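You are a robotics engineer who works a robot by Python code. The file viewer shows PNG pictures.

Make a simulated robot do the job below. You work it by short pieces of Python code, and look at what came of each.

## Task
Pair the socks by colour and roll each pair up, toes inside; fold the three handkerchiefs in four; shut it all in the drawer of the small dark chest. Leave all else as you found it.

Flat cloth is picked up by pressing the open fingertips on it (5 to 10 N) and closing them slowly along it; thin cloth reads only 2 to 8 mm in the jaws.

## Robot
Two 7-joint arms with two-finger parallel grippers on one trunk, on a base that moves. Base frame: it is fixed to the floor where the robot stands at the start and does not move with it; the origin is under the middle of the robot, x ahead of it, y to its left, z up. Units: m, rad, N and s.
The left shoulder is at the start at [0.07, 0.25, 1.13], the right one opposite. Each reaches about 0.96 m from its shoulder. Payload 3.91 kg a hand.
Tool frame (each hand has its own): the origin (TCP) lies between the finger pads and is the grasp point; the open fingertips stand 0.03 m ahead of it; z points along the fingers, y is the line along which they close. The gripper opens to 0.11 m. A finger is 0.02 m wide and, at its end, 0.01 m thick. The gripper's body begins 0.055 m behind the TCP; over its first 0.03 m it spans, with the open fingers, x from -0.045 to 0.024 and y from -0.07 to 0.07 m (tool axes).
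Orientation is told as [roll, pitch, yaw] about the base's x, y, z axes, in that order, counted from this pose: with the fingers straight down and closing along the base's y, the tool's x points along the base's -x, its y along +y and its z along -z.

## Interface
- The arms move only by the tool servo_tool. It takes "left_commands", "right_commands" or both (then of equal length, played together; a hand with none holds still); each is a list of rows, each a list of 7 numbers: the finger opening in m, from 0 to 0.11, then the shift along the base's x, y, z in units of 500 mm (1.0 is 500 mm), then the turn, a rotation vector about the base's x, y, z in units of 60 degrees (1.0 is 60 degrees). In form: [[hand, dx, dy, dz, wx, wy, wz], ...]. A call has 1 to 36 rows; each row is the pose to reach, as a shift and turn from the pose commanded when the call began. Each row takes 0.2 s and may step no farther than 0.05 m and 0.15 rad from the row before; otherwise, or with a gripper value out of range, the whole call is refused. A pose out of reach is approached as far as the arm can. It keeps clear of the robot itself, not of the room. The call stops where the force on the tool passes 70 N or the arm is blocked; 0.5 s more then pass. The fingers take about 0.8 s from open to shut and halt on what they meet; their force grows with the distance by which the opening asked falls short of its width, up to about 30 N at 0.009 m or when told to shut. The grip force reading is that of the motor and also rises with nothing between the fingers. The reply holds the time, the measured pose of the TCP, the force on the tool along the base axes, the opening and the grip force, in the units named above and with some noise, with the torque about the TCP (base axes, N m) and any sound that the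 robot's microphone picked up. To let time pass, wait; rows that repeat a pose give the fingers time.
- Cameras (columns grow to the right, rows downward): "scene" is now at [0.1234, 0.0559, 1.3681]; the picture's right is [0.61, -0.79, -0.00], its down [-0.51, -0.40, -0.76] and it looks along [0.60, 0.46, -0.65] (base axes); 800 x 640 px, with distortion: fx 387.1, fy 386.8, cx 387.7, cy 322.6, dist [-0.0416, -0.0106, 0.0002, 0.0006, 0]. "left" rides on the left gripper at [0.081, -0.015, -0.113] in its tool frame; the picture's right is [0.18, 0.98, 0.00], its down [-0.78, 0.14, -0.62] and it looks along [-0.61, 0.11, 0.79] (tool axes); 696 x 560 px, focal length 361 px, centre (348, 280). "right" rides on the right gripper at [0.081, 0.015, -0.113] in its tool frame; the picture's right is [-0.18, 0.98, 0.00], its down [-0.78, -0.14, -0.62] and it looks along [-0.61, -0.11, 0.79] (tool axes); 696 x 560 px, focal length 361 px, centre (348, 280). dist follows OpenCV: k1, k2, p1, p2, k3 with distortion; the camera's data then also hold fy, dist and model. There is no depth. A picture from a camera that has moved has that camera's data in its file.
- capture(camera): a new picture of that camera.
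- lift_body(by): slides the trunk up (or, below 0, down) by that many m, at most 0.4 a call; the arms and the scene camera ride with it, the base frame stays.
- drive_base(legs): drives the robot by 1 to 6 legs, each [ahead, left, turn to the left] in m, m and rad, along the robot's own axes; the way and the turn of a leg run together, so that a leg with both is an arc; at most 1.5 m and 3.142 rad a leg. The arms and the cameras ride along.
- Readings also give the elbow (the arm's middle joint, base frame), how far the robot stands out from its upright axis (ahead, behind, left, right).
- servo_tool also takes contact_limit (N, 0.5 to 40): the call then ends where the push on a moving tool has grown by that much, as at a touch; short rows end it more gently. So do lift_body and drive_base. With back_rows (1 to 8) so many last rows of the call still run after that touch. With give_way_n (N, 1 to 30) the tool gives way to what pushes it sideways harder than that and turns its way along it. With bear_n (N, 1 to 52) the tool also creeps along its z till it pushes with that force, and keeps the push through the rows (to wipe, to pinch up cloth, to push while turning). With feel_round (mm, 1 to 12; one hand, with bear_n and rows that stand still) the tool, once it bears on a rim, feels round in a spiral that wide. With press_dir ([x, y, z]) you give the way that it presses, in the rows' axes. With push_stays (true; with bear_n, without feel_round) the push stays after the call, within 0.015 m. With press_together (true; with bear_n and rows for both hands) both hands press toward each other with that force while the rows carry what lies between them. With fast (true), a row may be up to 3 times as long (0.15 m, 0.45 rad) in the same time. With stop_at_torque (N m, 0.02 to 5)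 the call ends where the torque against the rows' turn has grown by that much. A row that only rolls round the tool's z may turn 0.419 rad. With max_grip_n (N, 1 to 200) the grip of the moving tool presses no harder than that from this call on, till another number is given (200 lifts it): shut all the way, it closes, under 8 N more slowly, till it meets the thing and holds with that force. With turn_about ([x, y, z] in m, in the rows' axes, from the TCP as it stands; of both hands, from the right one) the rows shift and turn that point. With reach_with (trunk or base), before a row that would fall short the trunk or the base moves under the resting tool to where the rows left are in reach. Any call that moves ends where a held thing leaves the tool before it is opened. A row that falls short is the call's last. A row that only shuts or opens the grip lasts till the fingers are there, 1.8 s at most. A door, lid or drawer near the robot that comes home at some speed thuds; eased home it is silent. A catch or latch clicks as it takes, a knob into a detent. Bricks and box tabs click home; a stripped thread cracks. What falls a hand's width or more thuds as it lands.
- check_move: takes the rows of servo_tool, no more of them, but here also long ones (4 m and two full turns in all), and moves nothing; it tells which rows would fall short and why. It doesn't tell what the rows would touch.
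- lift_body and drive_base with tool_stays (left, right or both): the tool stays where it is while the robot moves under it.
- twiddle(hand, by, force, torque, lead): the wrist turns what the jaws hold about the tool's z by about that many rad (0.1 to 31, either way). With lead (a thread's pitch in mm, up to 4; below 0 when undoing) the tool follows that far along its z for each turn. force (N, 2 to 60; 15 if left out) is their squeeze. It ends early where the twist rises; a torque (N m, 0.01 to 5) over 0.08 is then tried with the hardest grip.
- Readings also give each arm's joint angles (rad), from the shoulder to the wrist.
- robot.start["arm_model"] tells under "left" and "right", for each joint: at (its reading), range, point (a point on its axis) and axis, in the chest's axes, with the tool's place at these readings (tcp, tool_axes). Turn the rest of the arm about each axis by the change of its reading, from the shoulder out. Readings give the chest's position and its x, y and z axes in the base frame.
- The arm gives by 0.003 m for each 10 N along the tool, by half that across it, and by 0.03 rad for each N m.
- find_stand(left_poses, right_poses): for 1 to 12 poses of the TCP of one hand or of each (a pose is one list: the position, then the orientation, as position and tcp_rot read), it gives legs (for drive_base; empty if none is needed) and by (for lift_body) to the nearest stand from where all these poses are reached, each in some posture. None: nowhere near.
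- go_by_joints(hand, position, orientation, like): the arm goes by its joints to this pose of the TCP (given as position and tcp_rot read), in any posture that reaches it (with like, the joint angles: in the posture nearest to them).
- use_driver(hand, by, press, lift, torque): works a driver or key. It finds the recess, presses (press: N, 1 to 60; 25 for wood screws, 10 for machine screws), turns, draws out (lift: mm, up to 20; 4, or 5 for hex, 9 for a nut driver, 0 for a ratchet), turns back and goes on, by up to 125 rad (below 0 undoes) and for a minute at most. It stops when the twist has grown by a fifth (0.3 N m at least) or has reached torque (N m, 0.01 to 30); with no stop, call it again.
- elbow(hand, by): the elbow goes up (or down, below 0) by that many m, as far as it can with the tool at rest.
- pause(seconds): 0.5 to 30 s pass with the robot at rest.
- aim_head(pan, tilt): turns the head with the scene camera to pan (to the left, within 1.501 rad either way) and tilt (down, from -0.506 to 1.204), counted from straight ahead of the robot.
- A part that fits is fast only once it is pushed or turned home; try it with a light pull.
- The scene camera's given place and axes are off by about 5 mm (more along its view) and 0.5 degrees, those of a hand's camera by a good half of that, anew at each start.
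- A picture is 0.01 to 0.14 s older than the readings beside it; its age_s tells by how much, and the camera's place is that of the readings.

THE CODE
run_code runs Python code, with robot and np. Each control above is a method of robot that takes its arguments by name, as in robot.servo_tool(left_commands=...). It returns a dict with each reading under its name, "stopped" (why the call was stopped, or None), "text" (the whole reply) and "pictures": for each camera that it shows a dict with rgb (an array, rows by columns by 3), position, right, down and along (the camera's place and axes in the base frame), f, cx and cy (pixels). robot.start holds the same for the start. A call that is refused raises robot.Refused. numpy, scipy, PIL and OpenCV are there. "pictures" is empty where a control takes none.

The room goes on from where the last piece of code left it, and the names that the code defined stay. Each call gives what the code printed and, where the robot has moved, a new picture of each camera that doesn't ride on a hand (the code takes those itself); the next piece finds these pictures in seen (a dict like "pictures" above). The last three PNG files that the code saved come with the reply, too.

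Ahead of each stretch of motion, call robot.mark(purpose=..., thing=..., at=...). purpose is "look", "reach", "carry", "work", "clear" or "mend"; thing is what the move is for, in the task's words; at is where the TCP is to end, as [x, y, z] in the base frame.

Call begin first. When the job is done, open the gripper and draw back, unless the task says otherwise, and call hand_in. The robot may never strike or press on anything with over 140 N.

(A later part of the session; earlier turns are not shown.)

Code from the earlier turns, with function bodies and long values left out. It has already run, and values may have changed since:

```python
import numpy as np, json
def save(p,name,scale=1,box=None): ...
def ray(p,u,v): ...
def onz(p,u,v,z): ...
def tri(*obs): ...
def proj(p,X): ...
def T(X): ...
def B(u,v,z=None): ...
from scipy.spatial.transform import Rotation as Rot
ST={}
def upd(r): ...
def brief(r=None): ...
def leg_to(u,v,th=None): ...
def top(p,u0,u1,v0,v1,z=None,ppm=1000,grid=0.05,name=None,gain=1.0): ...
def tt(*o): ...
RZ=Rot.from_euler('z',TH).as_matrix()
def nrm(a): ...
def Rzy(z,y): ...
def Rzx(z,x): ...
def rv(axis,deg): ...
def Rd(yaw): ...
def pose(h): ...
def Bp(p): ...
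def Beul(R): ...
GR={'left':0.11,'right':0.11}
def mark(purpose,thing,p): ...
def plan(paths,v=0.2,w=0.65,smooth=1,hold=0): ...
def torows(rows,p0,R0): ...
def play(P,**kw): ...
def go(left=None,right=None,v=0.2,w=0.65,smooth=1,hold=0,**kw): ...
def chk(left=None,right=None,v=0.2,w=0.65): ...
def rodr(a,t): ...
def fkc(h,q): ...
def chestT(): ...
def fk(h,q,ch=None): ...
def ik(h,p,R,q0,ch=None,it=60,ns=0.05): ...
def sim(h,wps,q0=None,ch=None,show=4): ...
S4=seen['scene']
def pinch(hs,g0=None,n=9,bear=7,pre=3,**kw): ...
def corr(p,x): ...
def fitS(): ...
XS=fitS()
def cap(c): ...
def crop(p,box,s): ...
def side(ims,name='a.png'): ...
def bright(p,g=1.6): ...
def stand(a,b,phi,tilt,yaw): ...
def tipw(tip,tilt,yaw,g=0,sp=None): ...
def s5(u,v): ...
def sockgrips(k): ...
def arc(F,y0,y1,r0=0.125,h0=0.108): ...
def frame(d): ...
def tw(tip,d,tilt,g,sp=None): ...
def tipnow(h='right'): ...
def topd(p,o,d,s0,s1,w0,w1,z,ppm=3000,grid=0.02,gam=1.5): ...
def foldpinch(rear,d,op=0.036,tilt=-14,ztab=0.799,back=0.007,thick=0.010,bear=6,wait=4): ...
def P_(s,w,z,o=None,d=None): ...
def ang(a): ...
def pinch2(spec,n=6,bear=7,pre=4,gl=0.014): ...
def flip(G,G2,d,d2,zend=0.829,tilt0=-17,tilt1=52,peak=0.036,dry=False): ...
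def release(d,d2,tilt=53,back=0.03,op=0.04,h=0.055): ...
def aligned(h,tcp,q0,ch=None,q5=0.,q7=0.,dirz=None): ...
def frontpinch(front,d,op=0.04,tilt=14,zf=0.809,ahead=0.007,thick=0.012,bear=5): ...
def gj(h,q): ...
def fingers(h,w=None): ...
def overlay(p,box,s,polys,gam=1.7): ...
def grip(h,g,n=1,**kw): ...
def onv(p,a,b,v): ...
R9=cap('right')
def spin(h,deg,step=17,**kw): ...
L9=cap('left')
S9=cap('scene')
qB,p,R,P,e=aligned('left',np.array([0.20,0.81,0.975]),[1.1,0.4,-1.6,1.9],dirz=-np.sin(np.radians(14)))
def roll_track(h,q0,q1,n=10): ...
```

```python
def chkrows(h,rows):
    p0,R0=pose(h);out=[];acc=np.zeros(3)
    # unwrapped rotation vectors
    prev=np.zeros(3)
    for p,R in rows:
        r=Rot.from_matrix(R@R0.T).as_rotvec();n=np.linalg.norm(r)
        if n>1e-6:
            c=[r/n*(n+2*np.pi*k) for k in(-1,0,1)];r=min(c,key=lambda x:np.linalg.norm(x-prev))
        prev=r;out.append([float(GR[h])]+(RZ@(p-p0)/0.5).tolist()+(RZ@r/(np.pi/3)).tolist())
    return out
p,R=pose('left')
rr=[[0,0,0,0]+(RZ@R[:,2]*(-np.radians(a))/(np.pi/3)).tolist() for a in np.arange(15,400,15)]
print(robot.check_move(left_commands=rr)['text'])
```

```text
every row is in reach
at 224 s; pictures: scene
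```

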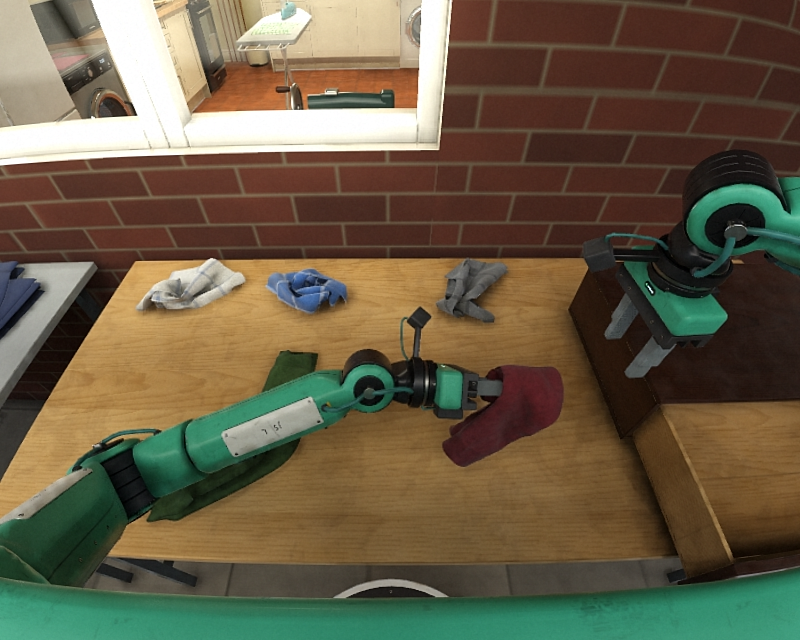

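```python
def spin2(h,deg,ptarget=None,zdir=None,step=8.2,**kw):
    p0,R0=pose(h);z0=R0[:,2];z1=z0 if zdir is None else nrm(zdir);p1=p0 if ptarget is None else np.array(ptarget,float)
    ax=np.cross(z0,z1);an=np.arcsin(min(1,np.linalg.norm(ax)));ax=nrm(ax) if an>1e-6 else z0
    n=int(np.ceil(np.hypot(deg,np.degrees(an))/step))
    rows=[(p0+(p1-p0)*k,rv(ax,np.degrees(an)*k)@rv(z0,deg*k)@R0,GR[h]) for k in np.linspace(0,1,n+1)[1:]]
    return play({h:rows},**kw)
a=np.radians(14)
r=spin2('left',-130,ptarget=[0.20,0.81,0.995],zdir=[0,-np.cos(a),-np.sin(a)]);brief()
L9=cap('left');S9=cap('scene')
side([crop(bright(L9,1.6),(100,0,550,400),1.6),crop(bright(S9,1.5),(400,320,620,520),3.2)])
```

```text
t=227.9 stop=None base=[-0.0119, 0.9893, 0.351] T=[-0.2317  0.9688] chestz=1.2296
 left: T=[0.1995 0.8103 0.9955] rot=[-0.004, -1.327, -1.211] F=[0.5, -0.5, 0.3] w=0.0042 g=30.1 q=[0.459, 0.202, -0.874, 1.972, -1.957, 0.881, 2.567] elb=[0.0268 1.2837 0.882 ]
 right: T=[0.19   0.6696 1.0903] rot=[-0.002, 0.0, -1.164] F=[-0.1, -0.5, -0.1] w=0.0495 g=0.0 q=[2.009, 1.183, -1.899, 2.293, -1.398, 1.525, -0.548] elb=[-0.0059  0.3547  1.296 ]
at 228 s; pictures: scene, a.png
```

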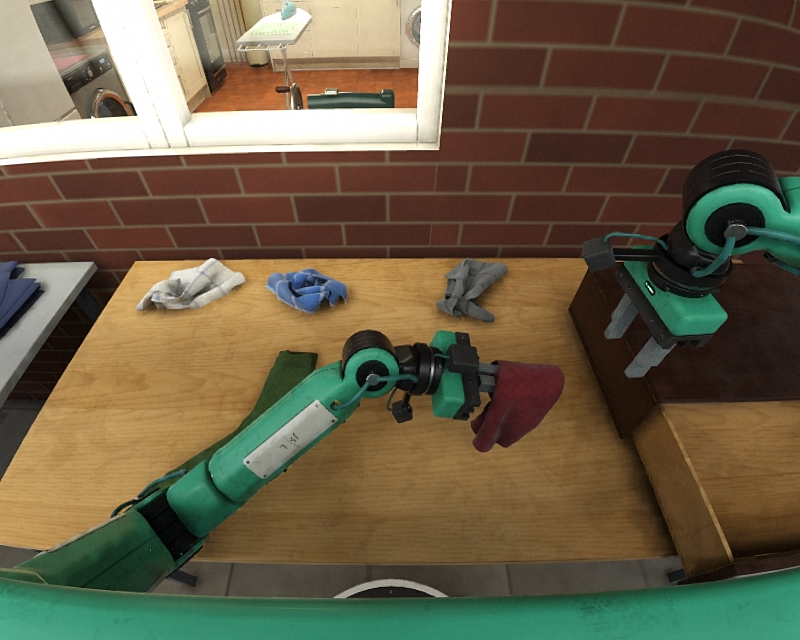

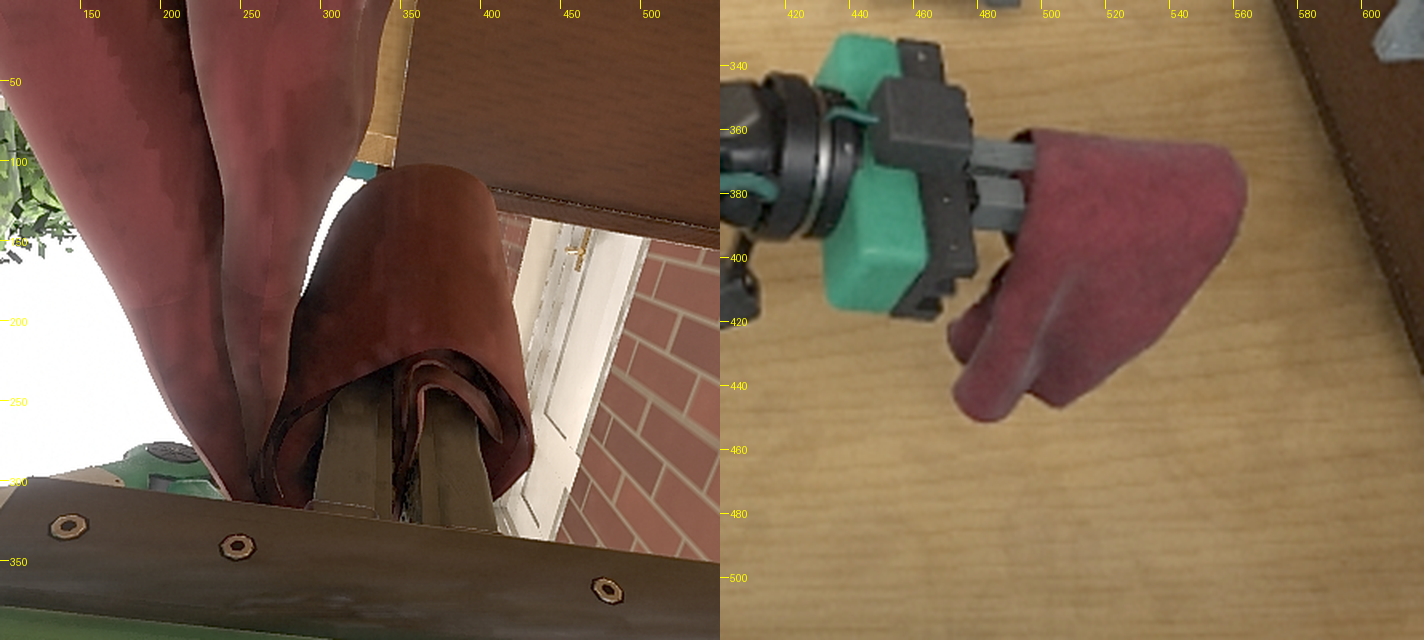

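```python
q0=np.array(ST['left_joint angles'])
qB,p,R,P,e=aligned('left',np.array([0.20,0.82,1.0]),[1.1,0.4,-1.6,1.9],dirz=-np.sin(np.radians(12)))
qB[4]=0.6;qB[6]=2.55;qB[5]=0.0
print(qB);roll_track('left',q0,qB,6)
mark('work','red socks',p)
try:
    r=gj('left',qB);brief()
    L9=cap('left');S9=cap('scene')
    side([crop(bright(L9,1.6),(100,0,550,400),1.6),crop(bright(S9,1.5),(400,320,620,520),3.2)])
except robot.Refused as e: print(e)
```

```text
[ 1.2879  0.438  -1.7923  1.9637  0.6     0.      2.55  ]
0.0 [0.197  0.8086 0.9974] [ 0.0061 -0.9701 -0.2426] 0
0.2 [0.1451 0.7897 1.0432] [-0.2346 -0.9702 -0.0598] -11
0.3 [0.1165 0.7866 1.0752] [-0.3576 -0.9296  0.0889] -27
0.5 [0.1142 0.7867 1.0892] [-0.3586 -0.9172  0.1736] -46
0.7 [0.1333 0.7871 1.0808] [-0.271  -0.9495  0.1579] -67
0.8 [0.1652 0.7945 1.0489] [-0.143  -0.9894  0.0235] -88
1.0 [0.2  0.82 1.  ] [-0.0242 -0.9778 -0.2079] -109
t=233.7 stop=None base=[-0.012, 0.9893, 0.351] T=[-0.2318  0.9689] chestz=1.2303
 left: T=[0.2002 0.8197 1.0001] rot=[-1.347, 0.377, 0.413] F=[0.0, -0.8, 0.6] w=0.0042 g=30.0 q=[1.283, 0.435, -1.787, 1.972, 0.141, -0.016, 3.005] elb=[0.1952 1.3688 1.1209]
 right: T=[0.1901 0.6695 1.0902] rot=[-0.002, 0.0, -1.164] F=[0.0, -0.1, 0.0] w=0.0495 g=0.1 q=[2.021, 1.183, -1.915, 2.295, -1.398, 1.518, -0.548] elb=[-0.0066  0.3553  1.298 ]
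at 234 s; pictures: scene, a.png
```

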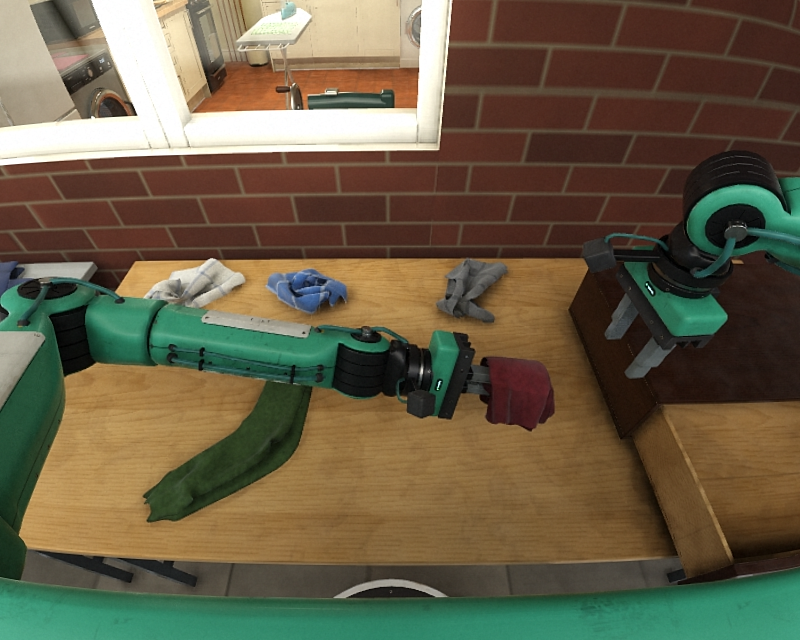

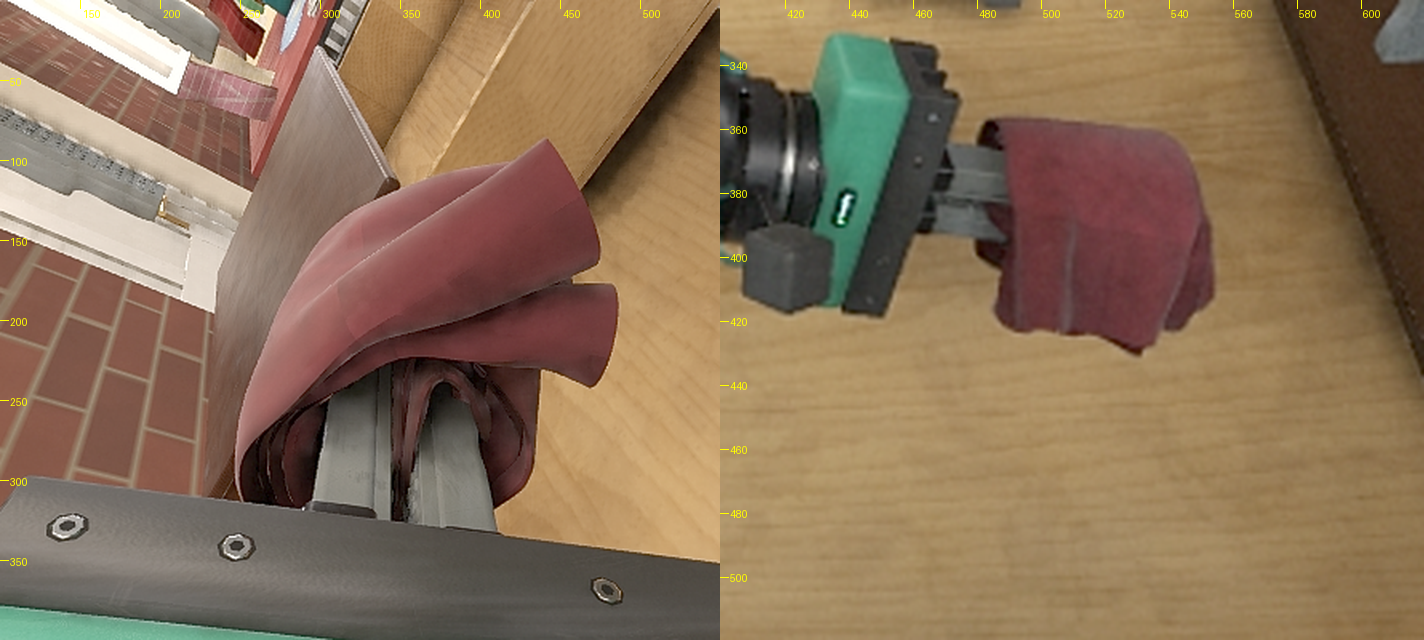

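```python
OFF=np.array([-0.0105,-0.003,0.002])   # right hand's reading minus left hand's, for one and the same place
pL,RL=pose('left');zl=RL[:,2];tipL=pL+0.03*zl
dn=nrm(np.array([0,0,-1.])+zl[2]*zl)      # down, square to the spindle
Rc=Rzx(dn,-zl);print(Rc)
cR=tipL+0.016*zl+OFF
mark('reach','red sock roll',cR-0.015*dn)
r=go(right=[(cR-0.085*dn-[0.005,0,0],Rc,0.085)],v=0.15,hold=1);brief()
R9=cap('right');S9=cap('scene')
F=[[x+OFF for x in f] for f in fingers('left')]
side([overlay(R9,(150,0,550,330),2.2,F,1.5),overlay(S9,(420,320,620,470),4,fingers('left'),1.5)])
```

```text
[[ 0.0226  0.9997  0.0048]
 [ 0.9782 -0.0231  0.2063]
 [ 0.2063  0.     -0.9785]]
t=235.2 stop=None base=[-0.012, 0.9893, 0.351] T=[-0.2318  0.9689] chestz=1.2304
 left: T=[0.2    0.8198 1.    ] rot=[-1.347, 0.377, 0.413] F=[0.0, -0.7, 0.3] w=0.0042 g=30.3 q=[1.283, 0.435, -1.789, 1.972, 0.141, -0.017, 3.005] elb=[0.1952 1.3688 1.1209]
 right: T=[0.1831 0.7546 1.0752] rot=[-0.006, 0.202, -1.243] F=[0.2, -0.2, -0.1] w=0.0852 g=0.1 q=[1.934, 1.066, -1.874, 2.334, -1.367, 1.272, -0.328] elb=[0.0376 0.3772 1.3   ]
at 235 s; pictures: scene, a.png
```

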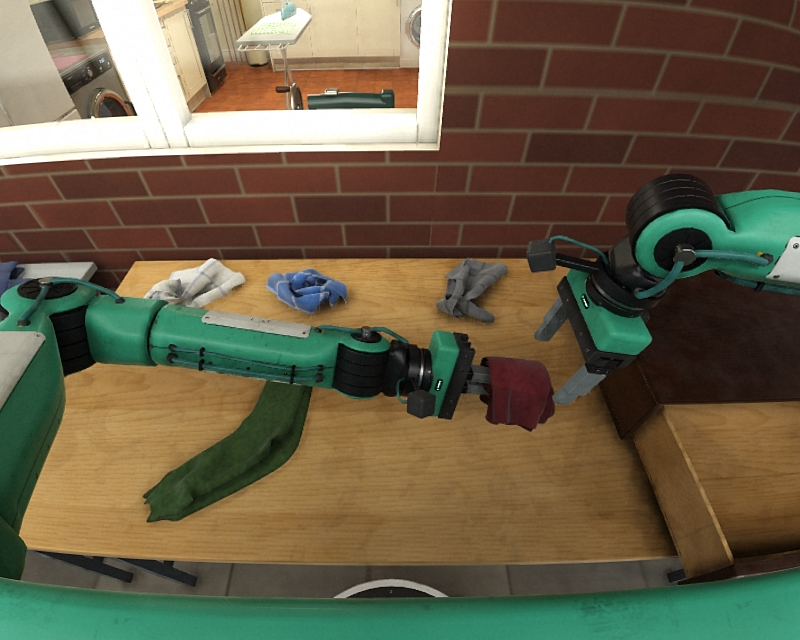

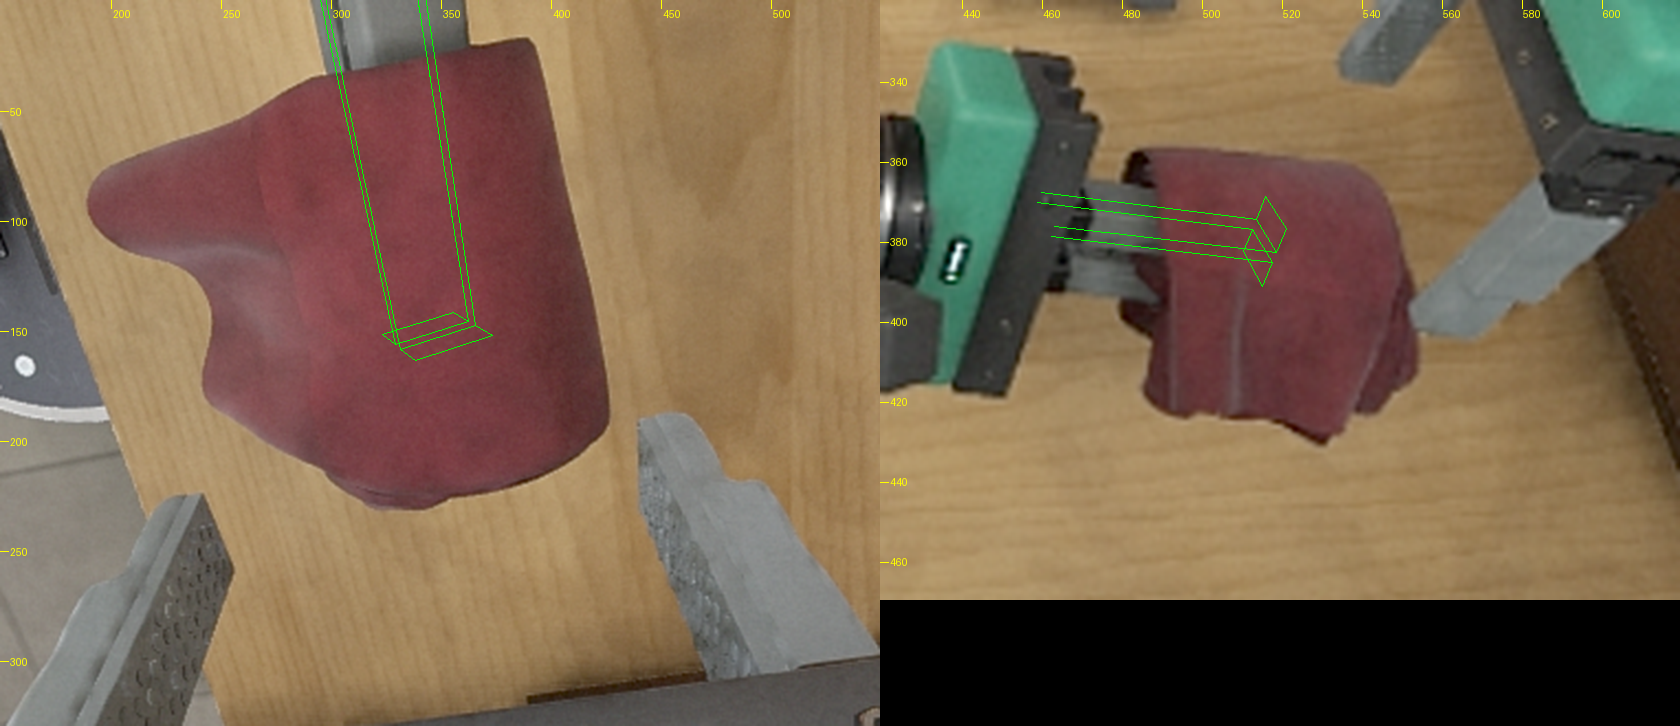

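```python
r=go(right=[(cR-0.012*dn,Rc,0.085),(cR-0.010*dn,Rc,0.03)],v=0.1,hold=1);brief()
La=cap('left')
mark('work','red sock roll',pL)
r=spin('left',-145,step=12);brief()
L9=cap('left');R9=cap('right');S9=cap('scene')
side([crop(bright(La,1.6),(200,50,550,350),1.6),crop(bright(L9,1.6),(200,50,550,350),1.6),crop(bright(S9,1.5),(440,320,600,470),3.4)])
```

```text
t=237.9 stop=None base=[-0.012, 0.9893, 0.351] T=[-0.2318  0.9689] chestz=1.2307
 left: T=[0.2    0.8211 0.9999] rot=[-1.342, 0.374, 0.413] F=[-0.2, 3.8, 0.6] w=0.0042 g=30.3 q=[1.29, 0.436, -1.794, 1.976, 0.141, -0.017, 3.005] elb=[0.196  1.3694 1.1241]
 right: T=[0.1887 0.7694 1.0031] rot=[0.004, 0.211, -1.241] F=[0.4, -4.5, 0.5] w=0.0342 g=14.8 q=[1.798, 1.007, -1.962, 2.318, -1.566, 1.14, -0.276] elb=[0.0639 0.3899 1.275 ]
t=241.8 stop=None base=[-0.012, 0.9893, 0.351] T=[-0.2318  0.9689] chestz=1.2302
 left: T=[0.1988 0.8235 1.0014] rot=[1.259, 0.826, -3.051] F=[-8.7, 4.7, 4.0] w=0.0042 g=29.9 q=[0.168, -0.136, -0.489, 1.979, 1.08, -1.344, 3.007] elb=[-0.0762  1.1543  0.844 ]
 right: T=[0.1918 0.7688 1.0012] rot=[-0.001, 0.208, -1.246] F=[8.3, -5.3, 0.6] w=0.0321 g=8.3 q=[1.794, 1.002, -1.962, 2.306, -1.56, 1.141, -0.279] elb=[0.0661 0.3911 1.2741]
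at 242 s; pictures: scene, a.png
```

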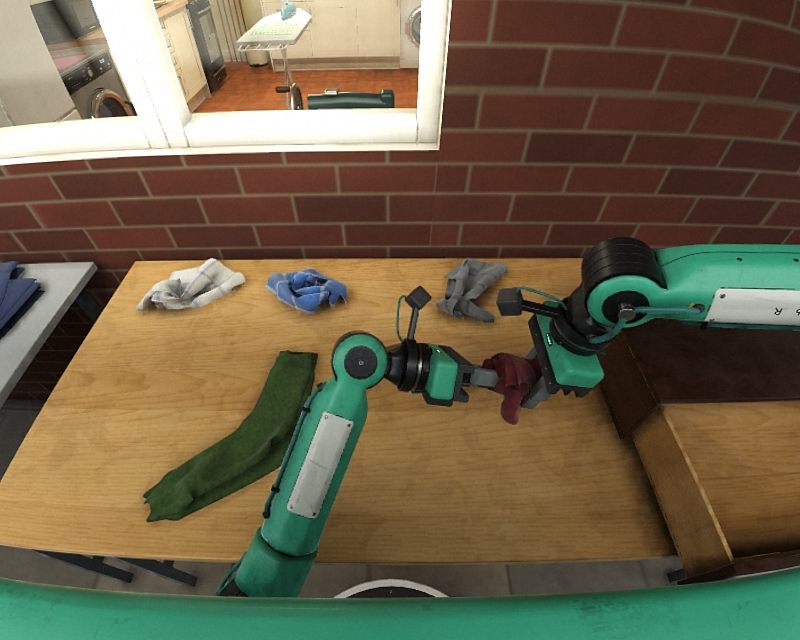

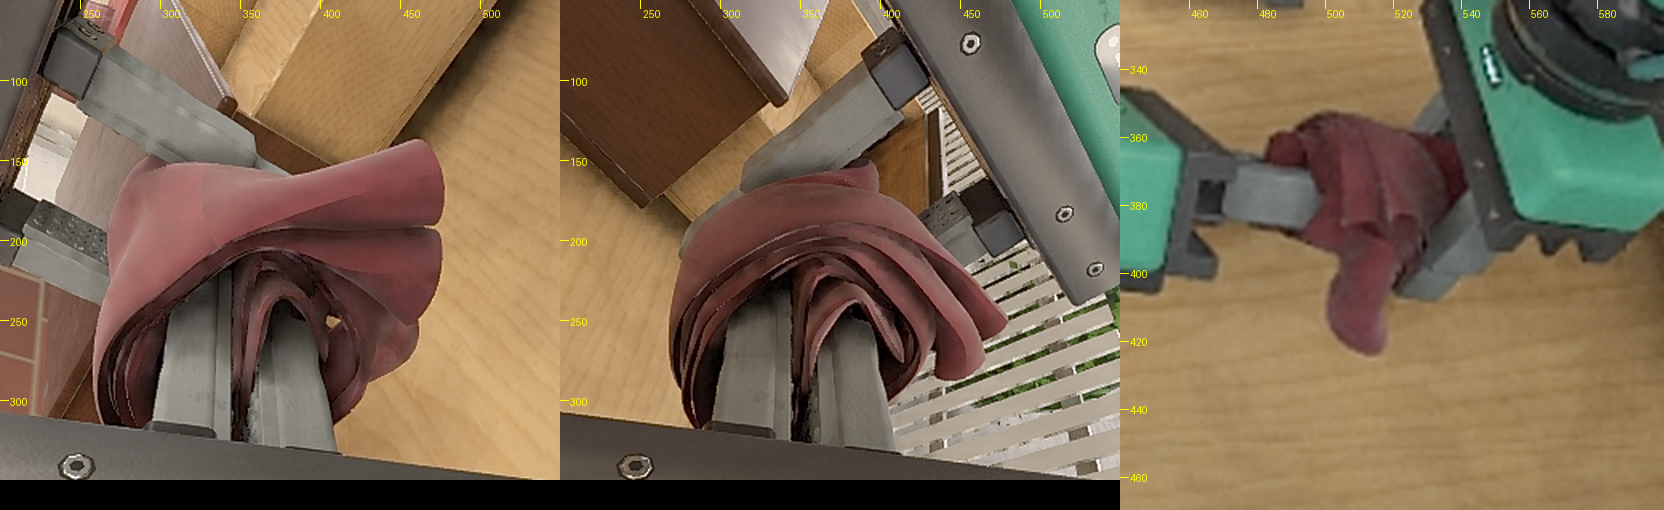

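```python
r=grip('right',0.08,4);brief()
L9=cap('left');R9=cap('right');S9=cap('scene')
side([crop(bright(L9,1.6),(200,50,550,350),1.6),crop(bright(R9,1.6),(170,0,520,300),1.6),crop(bright(S9,1.5),(440,320,600,470),3.4)])
```

```text
t=243.7 stop=None base=[-0.0119, 0.9893, 0.351] T=[-0.2317  0.9688] chestz=1.23
 left: T=[0.1997 0.8202 1.    ] rot=[1.255, 0.817, -3.044] F=[0.1, -0.5, 0.1] w=0.0042 g=30.1 q=[0.168, -0.143, -0.49, 1.974, 1.066, -1.339, 3.018] elb=[-0.0769  1.1523  0.8439]
 right: T=[0.1891 0.7699 1.0029] rot=[0.007, 0.209, -1.241] F=[-0.5, -0.2, 0.4] w=0.0798 g=0.1 q=[1.796, 1.002, -1.96, 2.316, -1.567, 1.14, -0.269] elb=[0.066  0.3913 1.275 ]
at 244 s; pictures: scene, a.png
```

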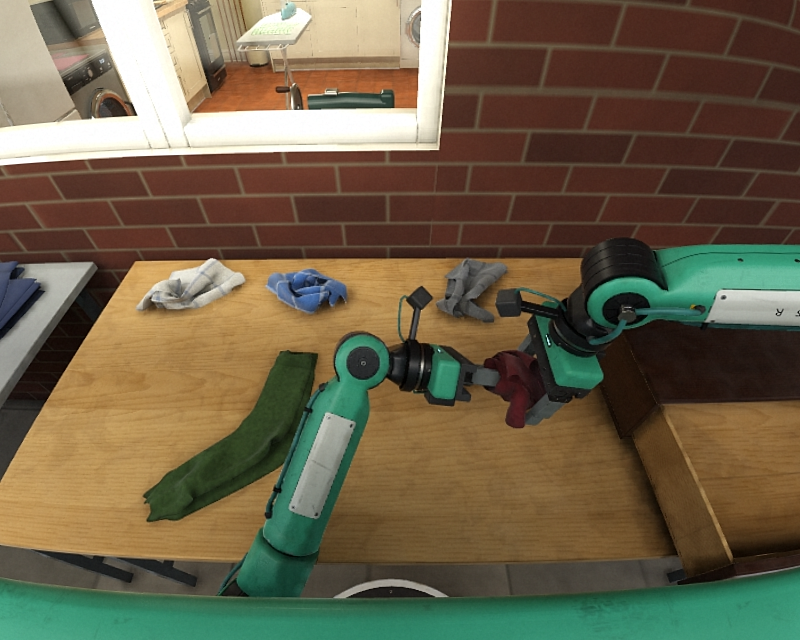

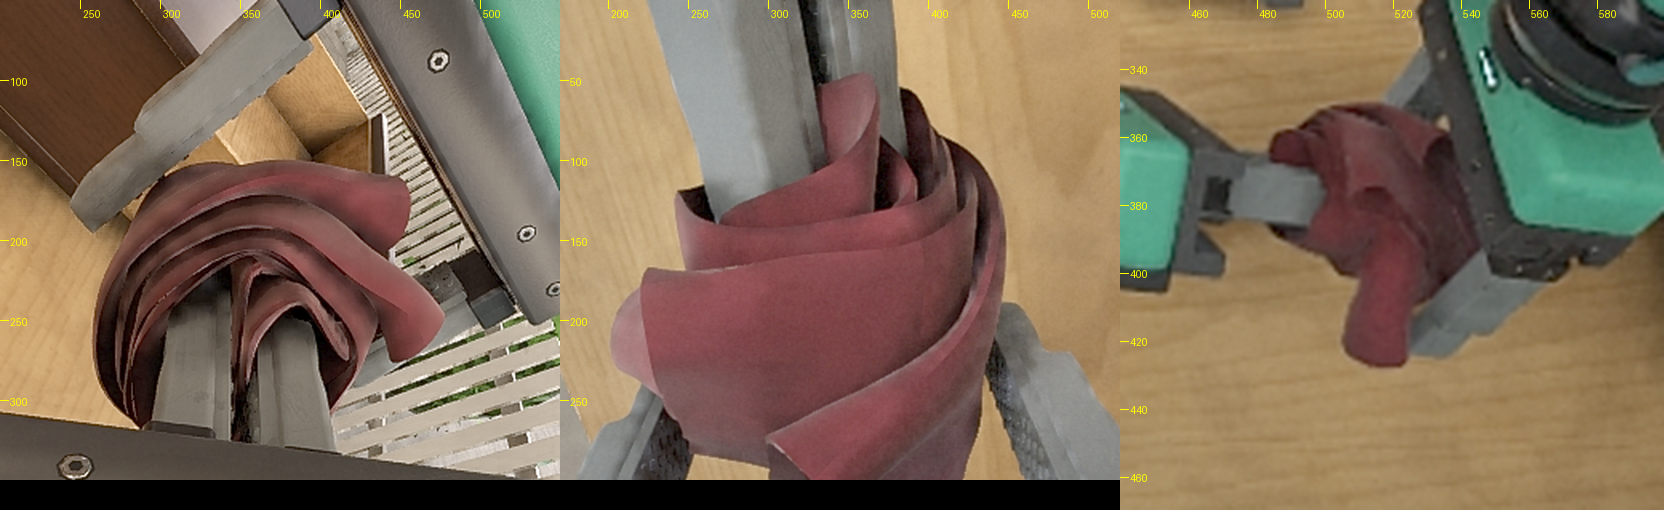

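```python
mark('reach','red sock roll',pose('right')[0])
r=grip('right',0,2,max_grip_n=14);brief()
pL,RL=pose('left');zl=RL[:,2]
sim('left',[(pL-0.04*zl,RL),(pL-0.085*zl,RL)])
mark('clear','red sock roll',pL-0.085*zl)
r=grip('left',0.012,1)
r=go(left=[(pL-0.085*zl,RL,0.012)],v=0.06,hold=1);brief()
L9=cap('left');R9=cap('right');S9=cap('scene')
side([crop(bright(L9,1.6),(200,50,550,350),1.6),crop(bright(R9,1.6),(170,0,520,300),1.6),crop(bright(S9,1.5),(440,320,600,470),3.4)])
```

```text
t=247.7 stop=None base=[-0.012, 0.9893, 0.351] T=[-0.2318  0.9689] chestz=1.23
 left: T=[0.1979 0.8212 1.0008] rot=[1.255, 0.817, -3.053] F=[-10.0, 2.8, 1.3] w=0.0042 g=29.7 q=[0.168, -0.14, -0.49, 1.977, 1.075, -1.346, 3.014] elb=[-0.0765  1.1535  0.8442]
 right: T=[0.1915 0.7678 1.0031] rot=[0.007, 0.208, -1.244] F=[9.9, -3.1, 0.0] w=0.0282 g=11.8 q=[1.794, 1.005, -1.957, 2.309, -1.566, 1.145, -0.276] elb=[0.0648 0.3906 1.2739]
   [0.199 0.86  1.009] q [ 0.13 -0.18 -0.36  2.03  1.1  -1.49  2.97] err 0.000 0.01 elb [-0.09  1.14  0.84]
   [0.2   0.904 1.019] q [ 0.13 -0.17 -0.25  2.09  1.16 -1.59  2.97] err 0.000 0.02 elb [-0.09  1.14  0.84]
t=251.1 stop=None base=[-0.012, 0.9893, 0.351] T=[-0.2318  0.9689] chestz=1.23
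 left: T=[0.2023 0.9022 1.0185] rot=[1.255, 0.818, -3.044] F=[0.4, -0.6, 0.5] w=0.012 g=0.1 q=[0.141, -0.115, -0.297, 2.091, 1.169, -1.529, 3.016] elb=[-0.0848  1.1659  0.84  ]
 right: T=[0.1894 0.7692 1.0031] rot=[0.004, 0.215, -1.243] F=[0.2, -0.4, 0.6] w=0.0141 g=12.9 q=[1.792, 1.007, -1.955, 2.313, -1.562, 1.14, -0.278] elb=[0.0645 0.3897 1.2732]
at 251 s; pictures: scene, a.png
```

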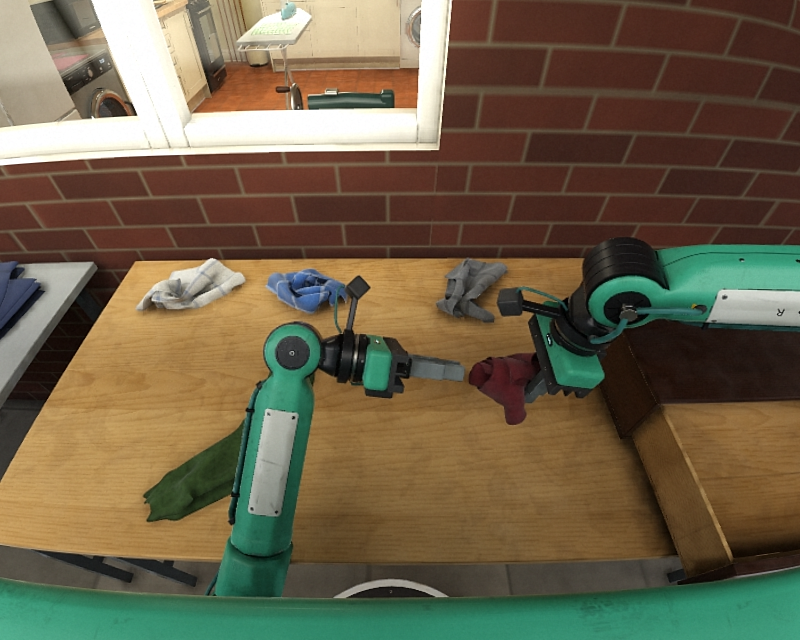

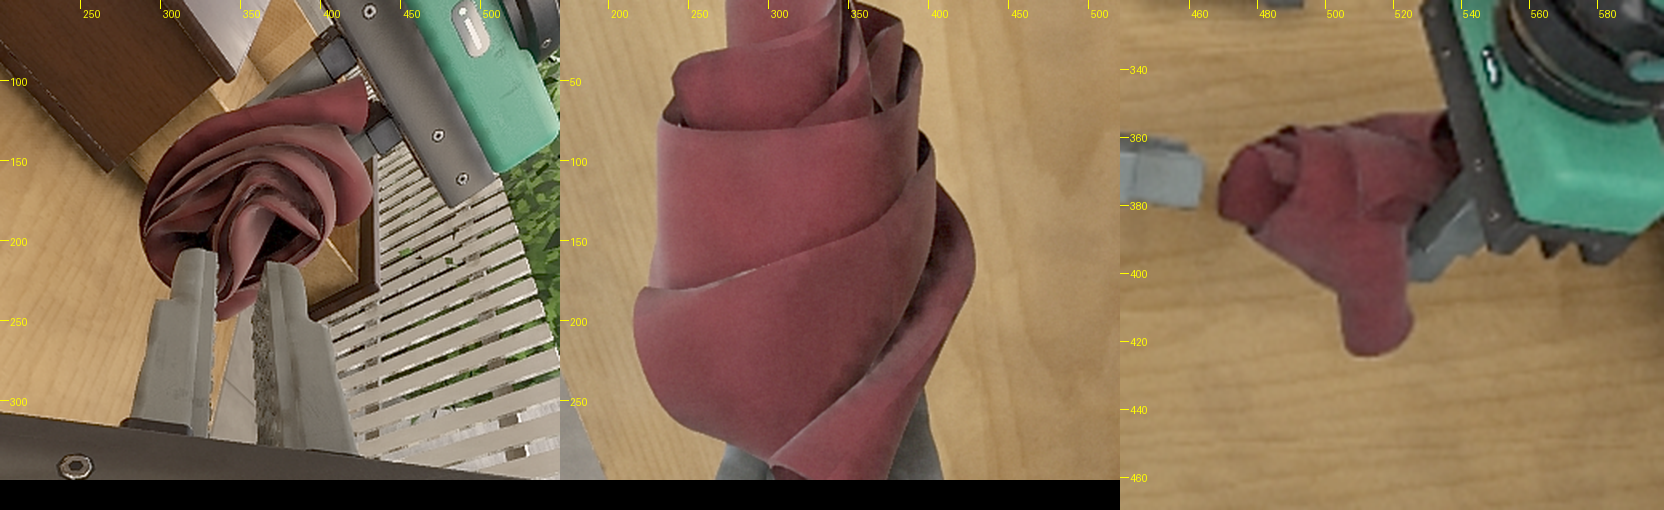

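```python
Fr=[[x-OFF for x in f] for f in fingers('right')]
side([overlay(L9,(260,60,470,280),3.5,Fr,1.8),crop(bright(S9,1.7),(450,335,560,435),7)])
pR,RR=pose('right');print(pR,tipnow(),tipnow('left'))
print(tt((L9,362,183),(S9,470,376)))
```

```text
[0.1894 0.7692 1.0031] [0.1897 0.7756 0.9738] [0.2017 0.8729 1.0121]
(array([0.2009, 0.8526, 1.0151]), [0.0086, 0.0086])
at 251 s; pictures: a.png
```

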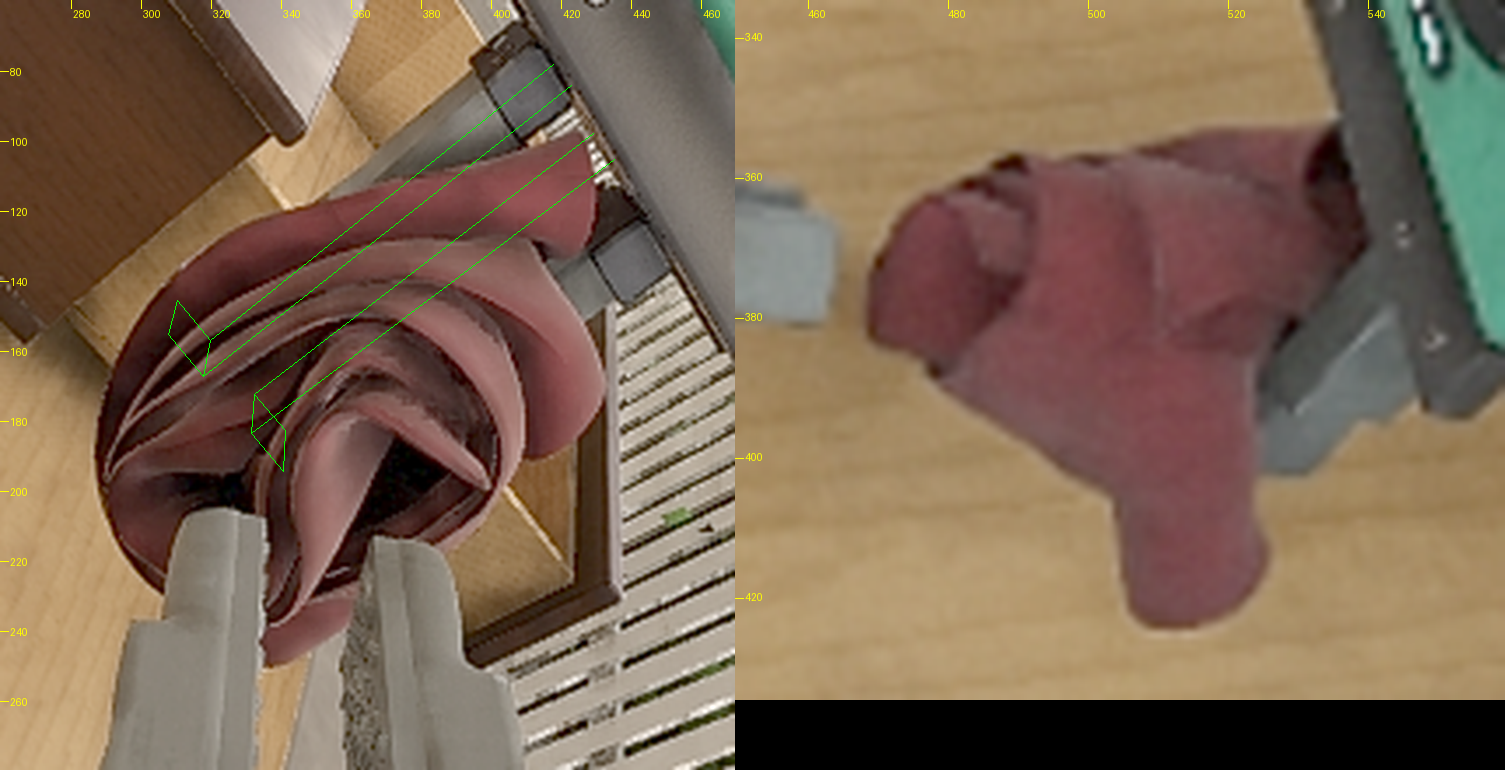

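```python
pL,RL=pose('left');zl=RL[:,2]
mark('mend','red sock roll',pL+0.036*zl)
r=go(left=[(pL+0.004*zl,RL,0.0),(pL+0.036*zl,RL,0.0)],v=0.04,smooth=0,contact_limit=5);brief()
S9a=cap('scene')
r=go(left=[(pL-0.02*zl,RL,0.0)],v=0.1,hold=1);brief()
L9=cap('left');R9=cap('right');S9=cap('scene')
side([crop(bright(L9,1.6),(200,50,550,350),1.6),crop(bright(R9,1.6),(170,0,520,300),1.6),crop(bright(S9,1.5),(440,320,600,470),3.4)])
```

```text
t=253.0 stop=None base=[-0.012, 0.9893, 0.351] T=[-0.2318  0.9689] chestz=1.231
 left: T=[0.2023 0.8675 1.0106] rot=[1.253, 0.817, -3.045] F=[0.5, 0.4, 0.6] w=0.0 g=22.8 q=[0.147, -0.133, -0.375, 2.046, 1.117, -1.457, 3.009] elb=[-0.0842  1.1585  0.8431]
 right: T=[0.1895 0.7694 1.0031] rot=[0.004, 0.215, -1.243] F=[-0.2, -0.8, 0.4] w=0.0141 g=12.3 q=[1.791, 1.007, -1.955, 2.313, -1.566, 1.138, -0.276] elb=[0.0644 0.3897 1.2738]
t=254.4 stop=None base=[-0.0119, 0.9893, 0.351] T=[-0.2317  0.9688] chestz=1.2305
 left: T=[0.202  0.9208 1.0226] rot=[1.255, 0.817, -3.046] F=[0.5, -0.2, 0.3] w=0.0 g=22.3 q=[0.138, -0.117, -0.244, 2.114, 1.194, -1.58, 3.016] elb=[-0.0867  1.1666  0.8401]
 right: T=[0.1886 0.7695 1.0031] rot=[0.004, 0.215, -1.243] F=[-0.4, -0.8, 0.6] w=0.0141 g=12.5 q=[1.791, 1.007, -1.955, 2.316, -1.566, 1.14, -0.276] elb=[0.0636 0.39   1.2741]
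at 254 s; pictures: scene, a.png
```

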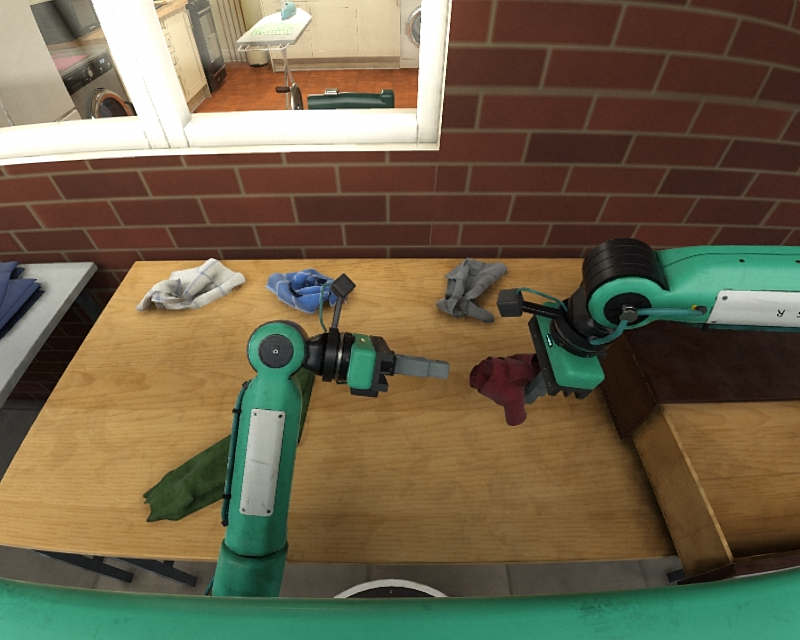

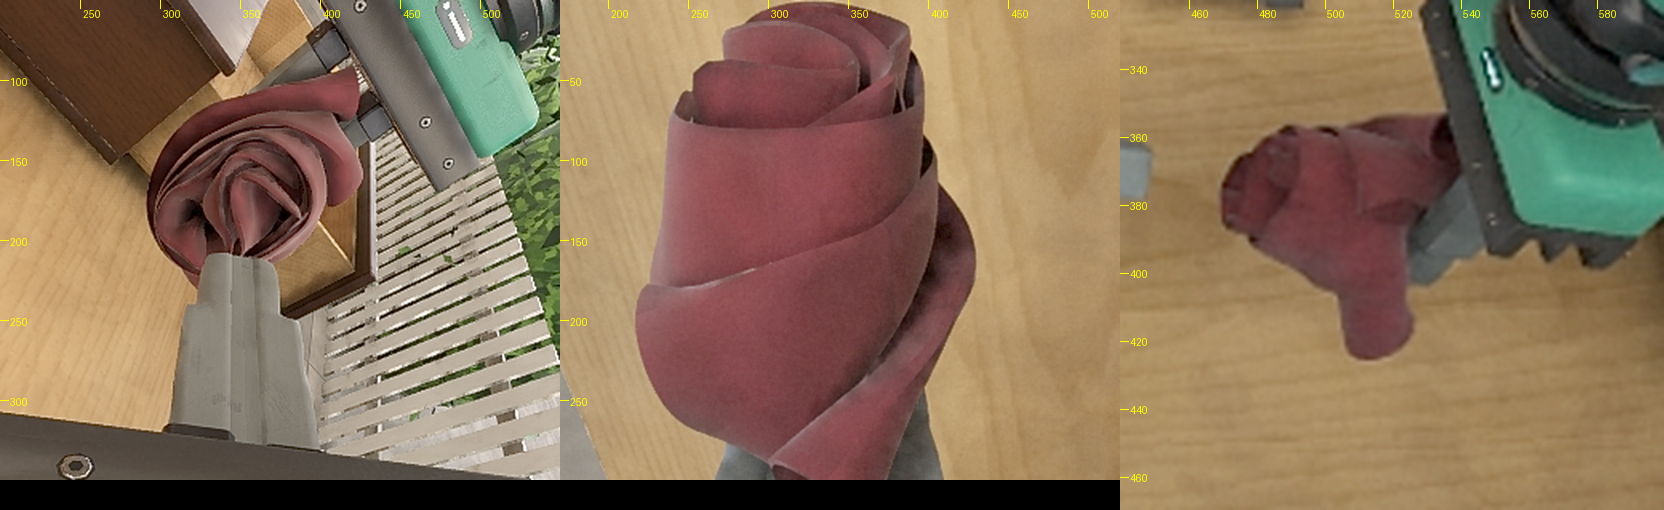

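```python
mark('carry','red sock roll',[0.09,0.16,0.87])
w=[([0.16,0.60,1.04],Rd(-90),0),([0.08,0.40,1.035],Rd(-90),0),([0.075,0.17,1.01],Rd(-90),0)]
sim('right',w)
r=go(right=w,v=0.2,hold=1);brief()
R9=cap('right');S9=cap('scene');S4c=corr(S4,XS)
side([crop(bright(R9,1.4),(0,0,696,400),1.5),crop(bright(S4c,1.4),(390,300,700,480),2.2)])
```

```text
[0.16 0.6  1.04] q [ 1.82  1.42 -1.83  2.33 -1.56  1.54 -0.67] err 0.000 0.00 elb [-0.08  0.32  1.24]
   [0.08  0.4   1.035] q [ 1.64  1.93 -1.63  2.17 -1.59  1.59 -1.34] err 0.000 0.00 elb [-0.28  0.33  1.22]
   [0.075 0.17  1.01 ] q [ 1.45  1.87 -1.57  1.49 -1.53  1.46 -1.96] err 0.000 0.00 elb [-0.26  0.33  1.24]
t=258.6 stop=None base=[-0.012, 0.9893, 0.351] T=[-0.2318  0.9689] chestz=1.2307
 left: T=[0.2021 0.9212 1.0228] rot=[1.253, 0.817, -3.046] F=[0.3, -0.3, 0.4] w=0.0 g=22.6 q=[0.14, -0.115, -0.241, 2.11, 1.197, -1.581, 3.014] elb=[-0.0852  1.1672  0.841 ]
 right: T=[0.0752 0.1699 1.0096] rot=[0.004, -0.002, -1.215] F=[-0.4, -0.3, -0.3] w=0.0141 g=12.6 q=[1.988, 1.901, -1.89, 1.489, -1.71, 1.632, -1.97] elb=[-0.2609  0.3337  1.18  ]
at 259 s; pictures: scene, a.png
```

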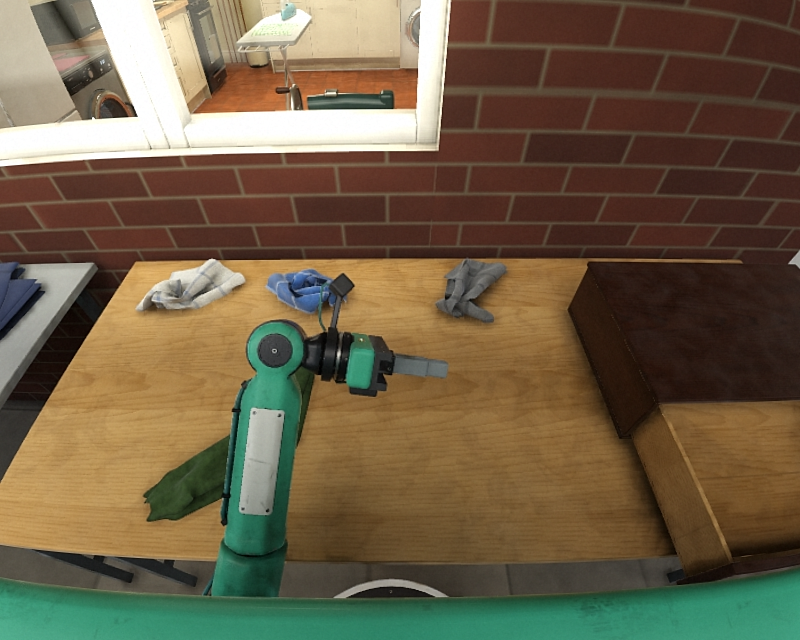

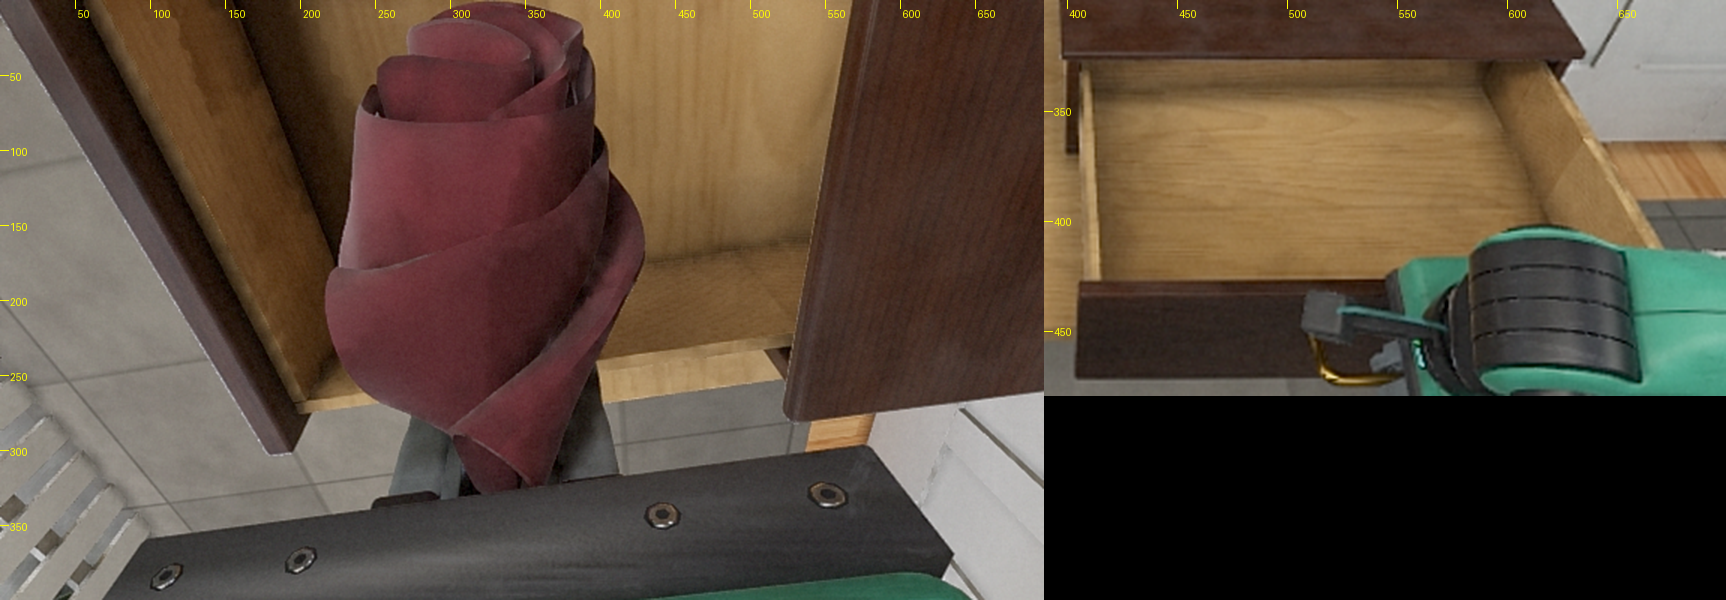

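```python
def line_tri(pa,a1,a2,pb,b):
    """point where pb's ray through b meets the plane spanned by pa's rays through a1,a2"""
    o,d1=ray(pa,*a1);_,d2=ray(pa,*a2);n=np.cross(d1,d2);o2,d=ray(pb,*b)
    return T(o2+d*((o-o2)@n)/(d@n))
# right wall: floor line and top inner edge
print('floor/right',line_tri(R9,(420,174),(536,160),S4c,(606,372)),line_tri(R9,(420,174),(536,160),S4c,(592,346)))
print('wall top inner',line_tri(R9,(400,238),(527,222),S4c,(647,375)))
print('chest top corner',tt((R9,524,277),(S4c,635,324)))
for z in(0.82,0.83,0.84): print(z,T(onz(R9,536,160,z)),T(onz(R9,160,60,z)),T(onz(R9,215,170,z)),T(onz(S4c,500,342,z)))
print('panel top',T(onz(R9,193,300,0.93)),T(onz(R9,178,302,0.93)),'inner front top',T(onz(R9,203,265,0.915)))
```

```text
floor/right [0.1421 0.13   0.8413] [0.2292 0.1196 0.8273]
wall top inner [0.035  0.1527 0.9635]
chest top corner (array([0.1764, 0.0965, 0.9447]), [0.0004, 0.0004])
0.82 [0.2303 0.1165 0.82  ] [-0.0464  0.2394  0.82  ] [-0.0398  0.1559  0.82  ] [0.2544 0.3225 0.82  ]
0.83 [0.2257 0.121  0.83  ] [-0.0418  0.2398  0.83  ] [-0.0355  0.159   0.83  ] [0.2449 0.3266 0.83  ]
0.84 [0.2212 0.1254 0.84  ] [-0.0372  0.2401  0.84  ] [-0.0311  0.1622  0.84  ] [0.2353 0.3307 0.84  ]
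panel top [-0.0445  0.1043  0.93  ] [-0.0558  0.1044  0.93  ] inner front top [-0.034   0.1224  0.915 ]
at 259 s; pictures: none, as the robot has not moved
```

```python
brief()
ps=cap('scene'); pr=cap('right')
save(ps['rgb'],'s.png') if False else None
from PIL import Image
Image.fromarray(ps['rgb']).save('s.png'); Image.fromarray(pr['rgb']).save('r.png')
```

```text
t=258.6 stop=None base=[-0.012, 0.9893, 0.351] T=[-0.2318  0.9689] chestz=1.2307
 left: T=[0.2021 0.9212 1.0228] rot=[1.253, 0.817, -3.046] F=[0.3, -0.3, 0.4] w=0.0 g=22.6 q=[0.14, -0.115, -0.241, 2.11, 1.197, -1.581, 3.014] elb=[-0.0852  1.1672  0.841 ]
 right: T=[0.0752 0.1699 1.0096] rot=[0.004, -0.002, -1.215] F=[-0.4, -0.3, -0.3] w=0.0141 g=12.6 q=[1.988, 1.901, -1.89, 1.489, -1.71, 1.632, -1.97] elb=[-0.2609  0.3337  1.18  ]
at 259 s; pictures: s.png, r.png
```

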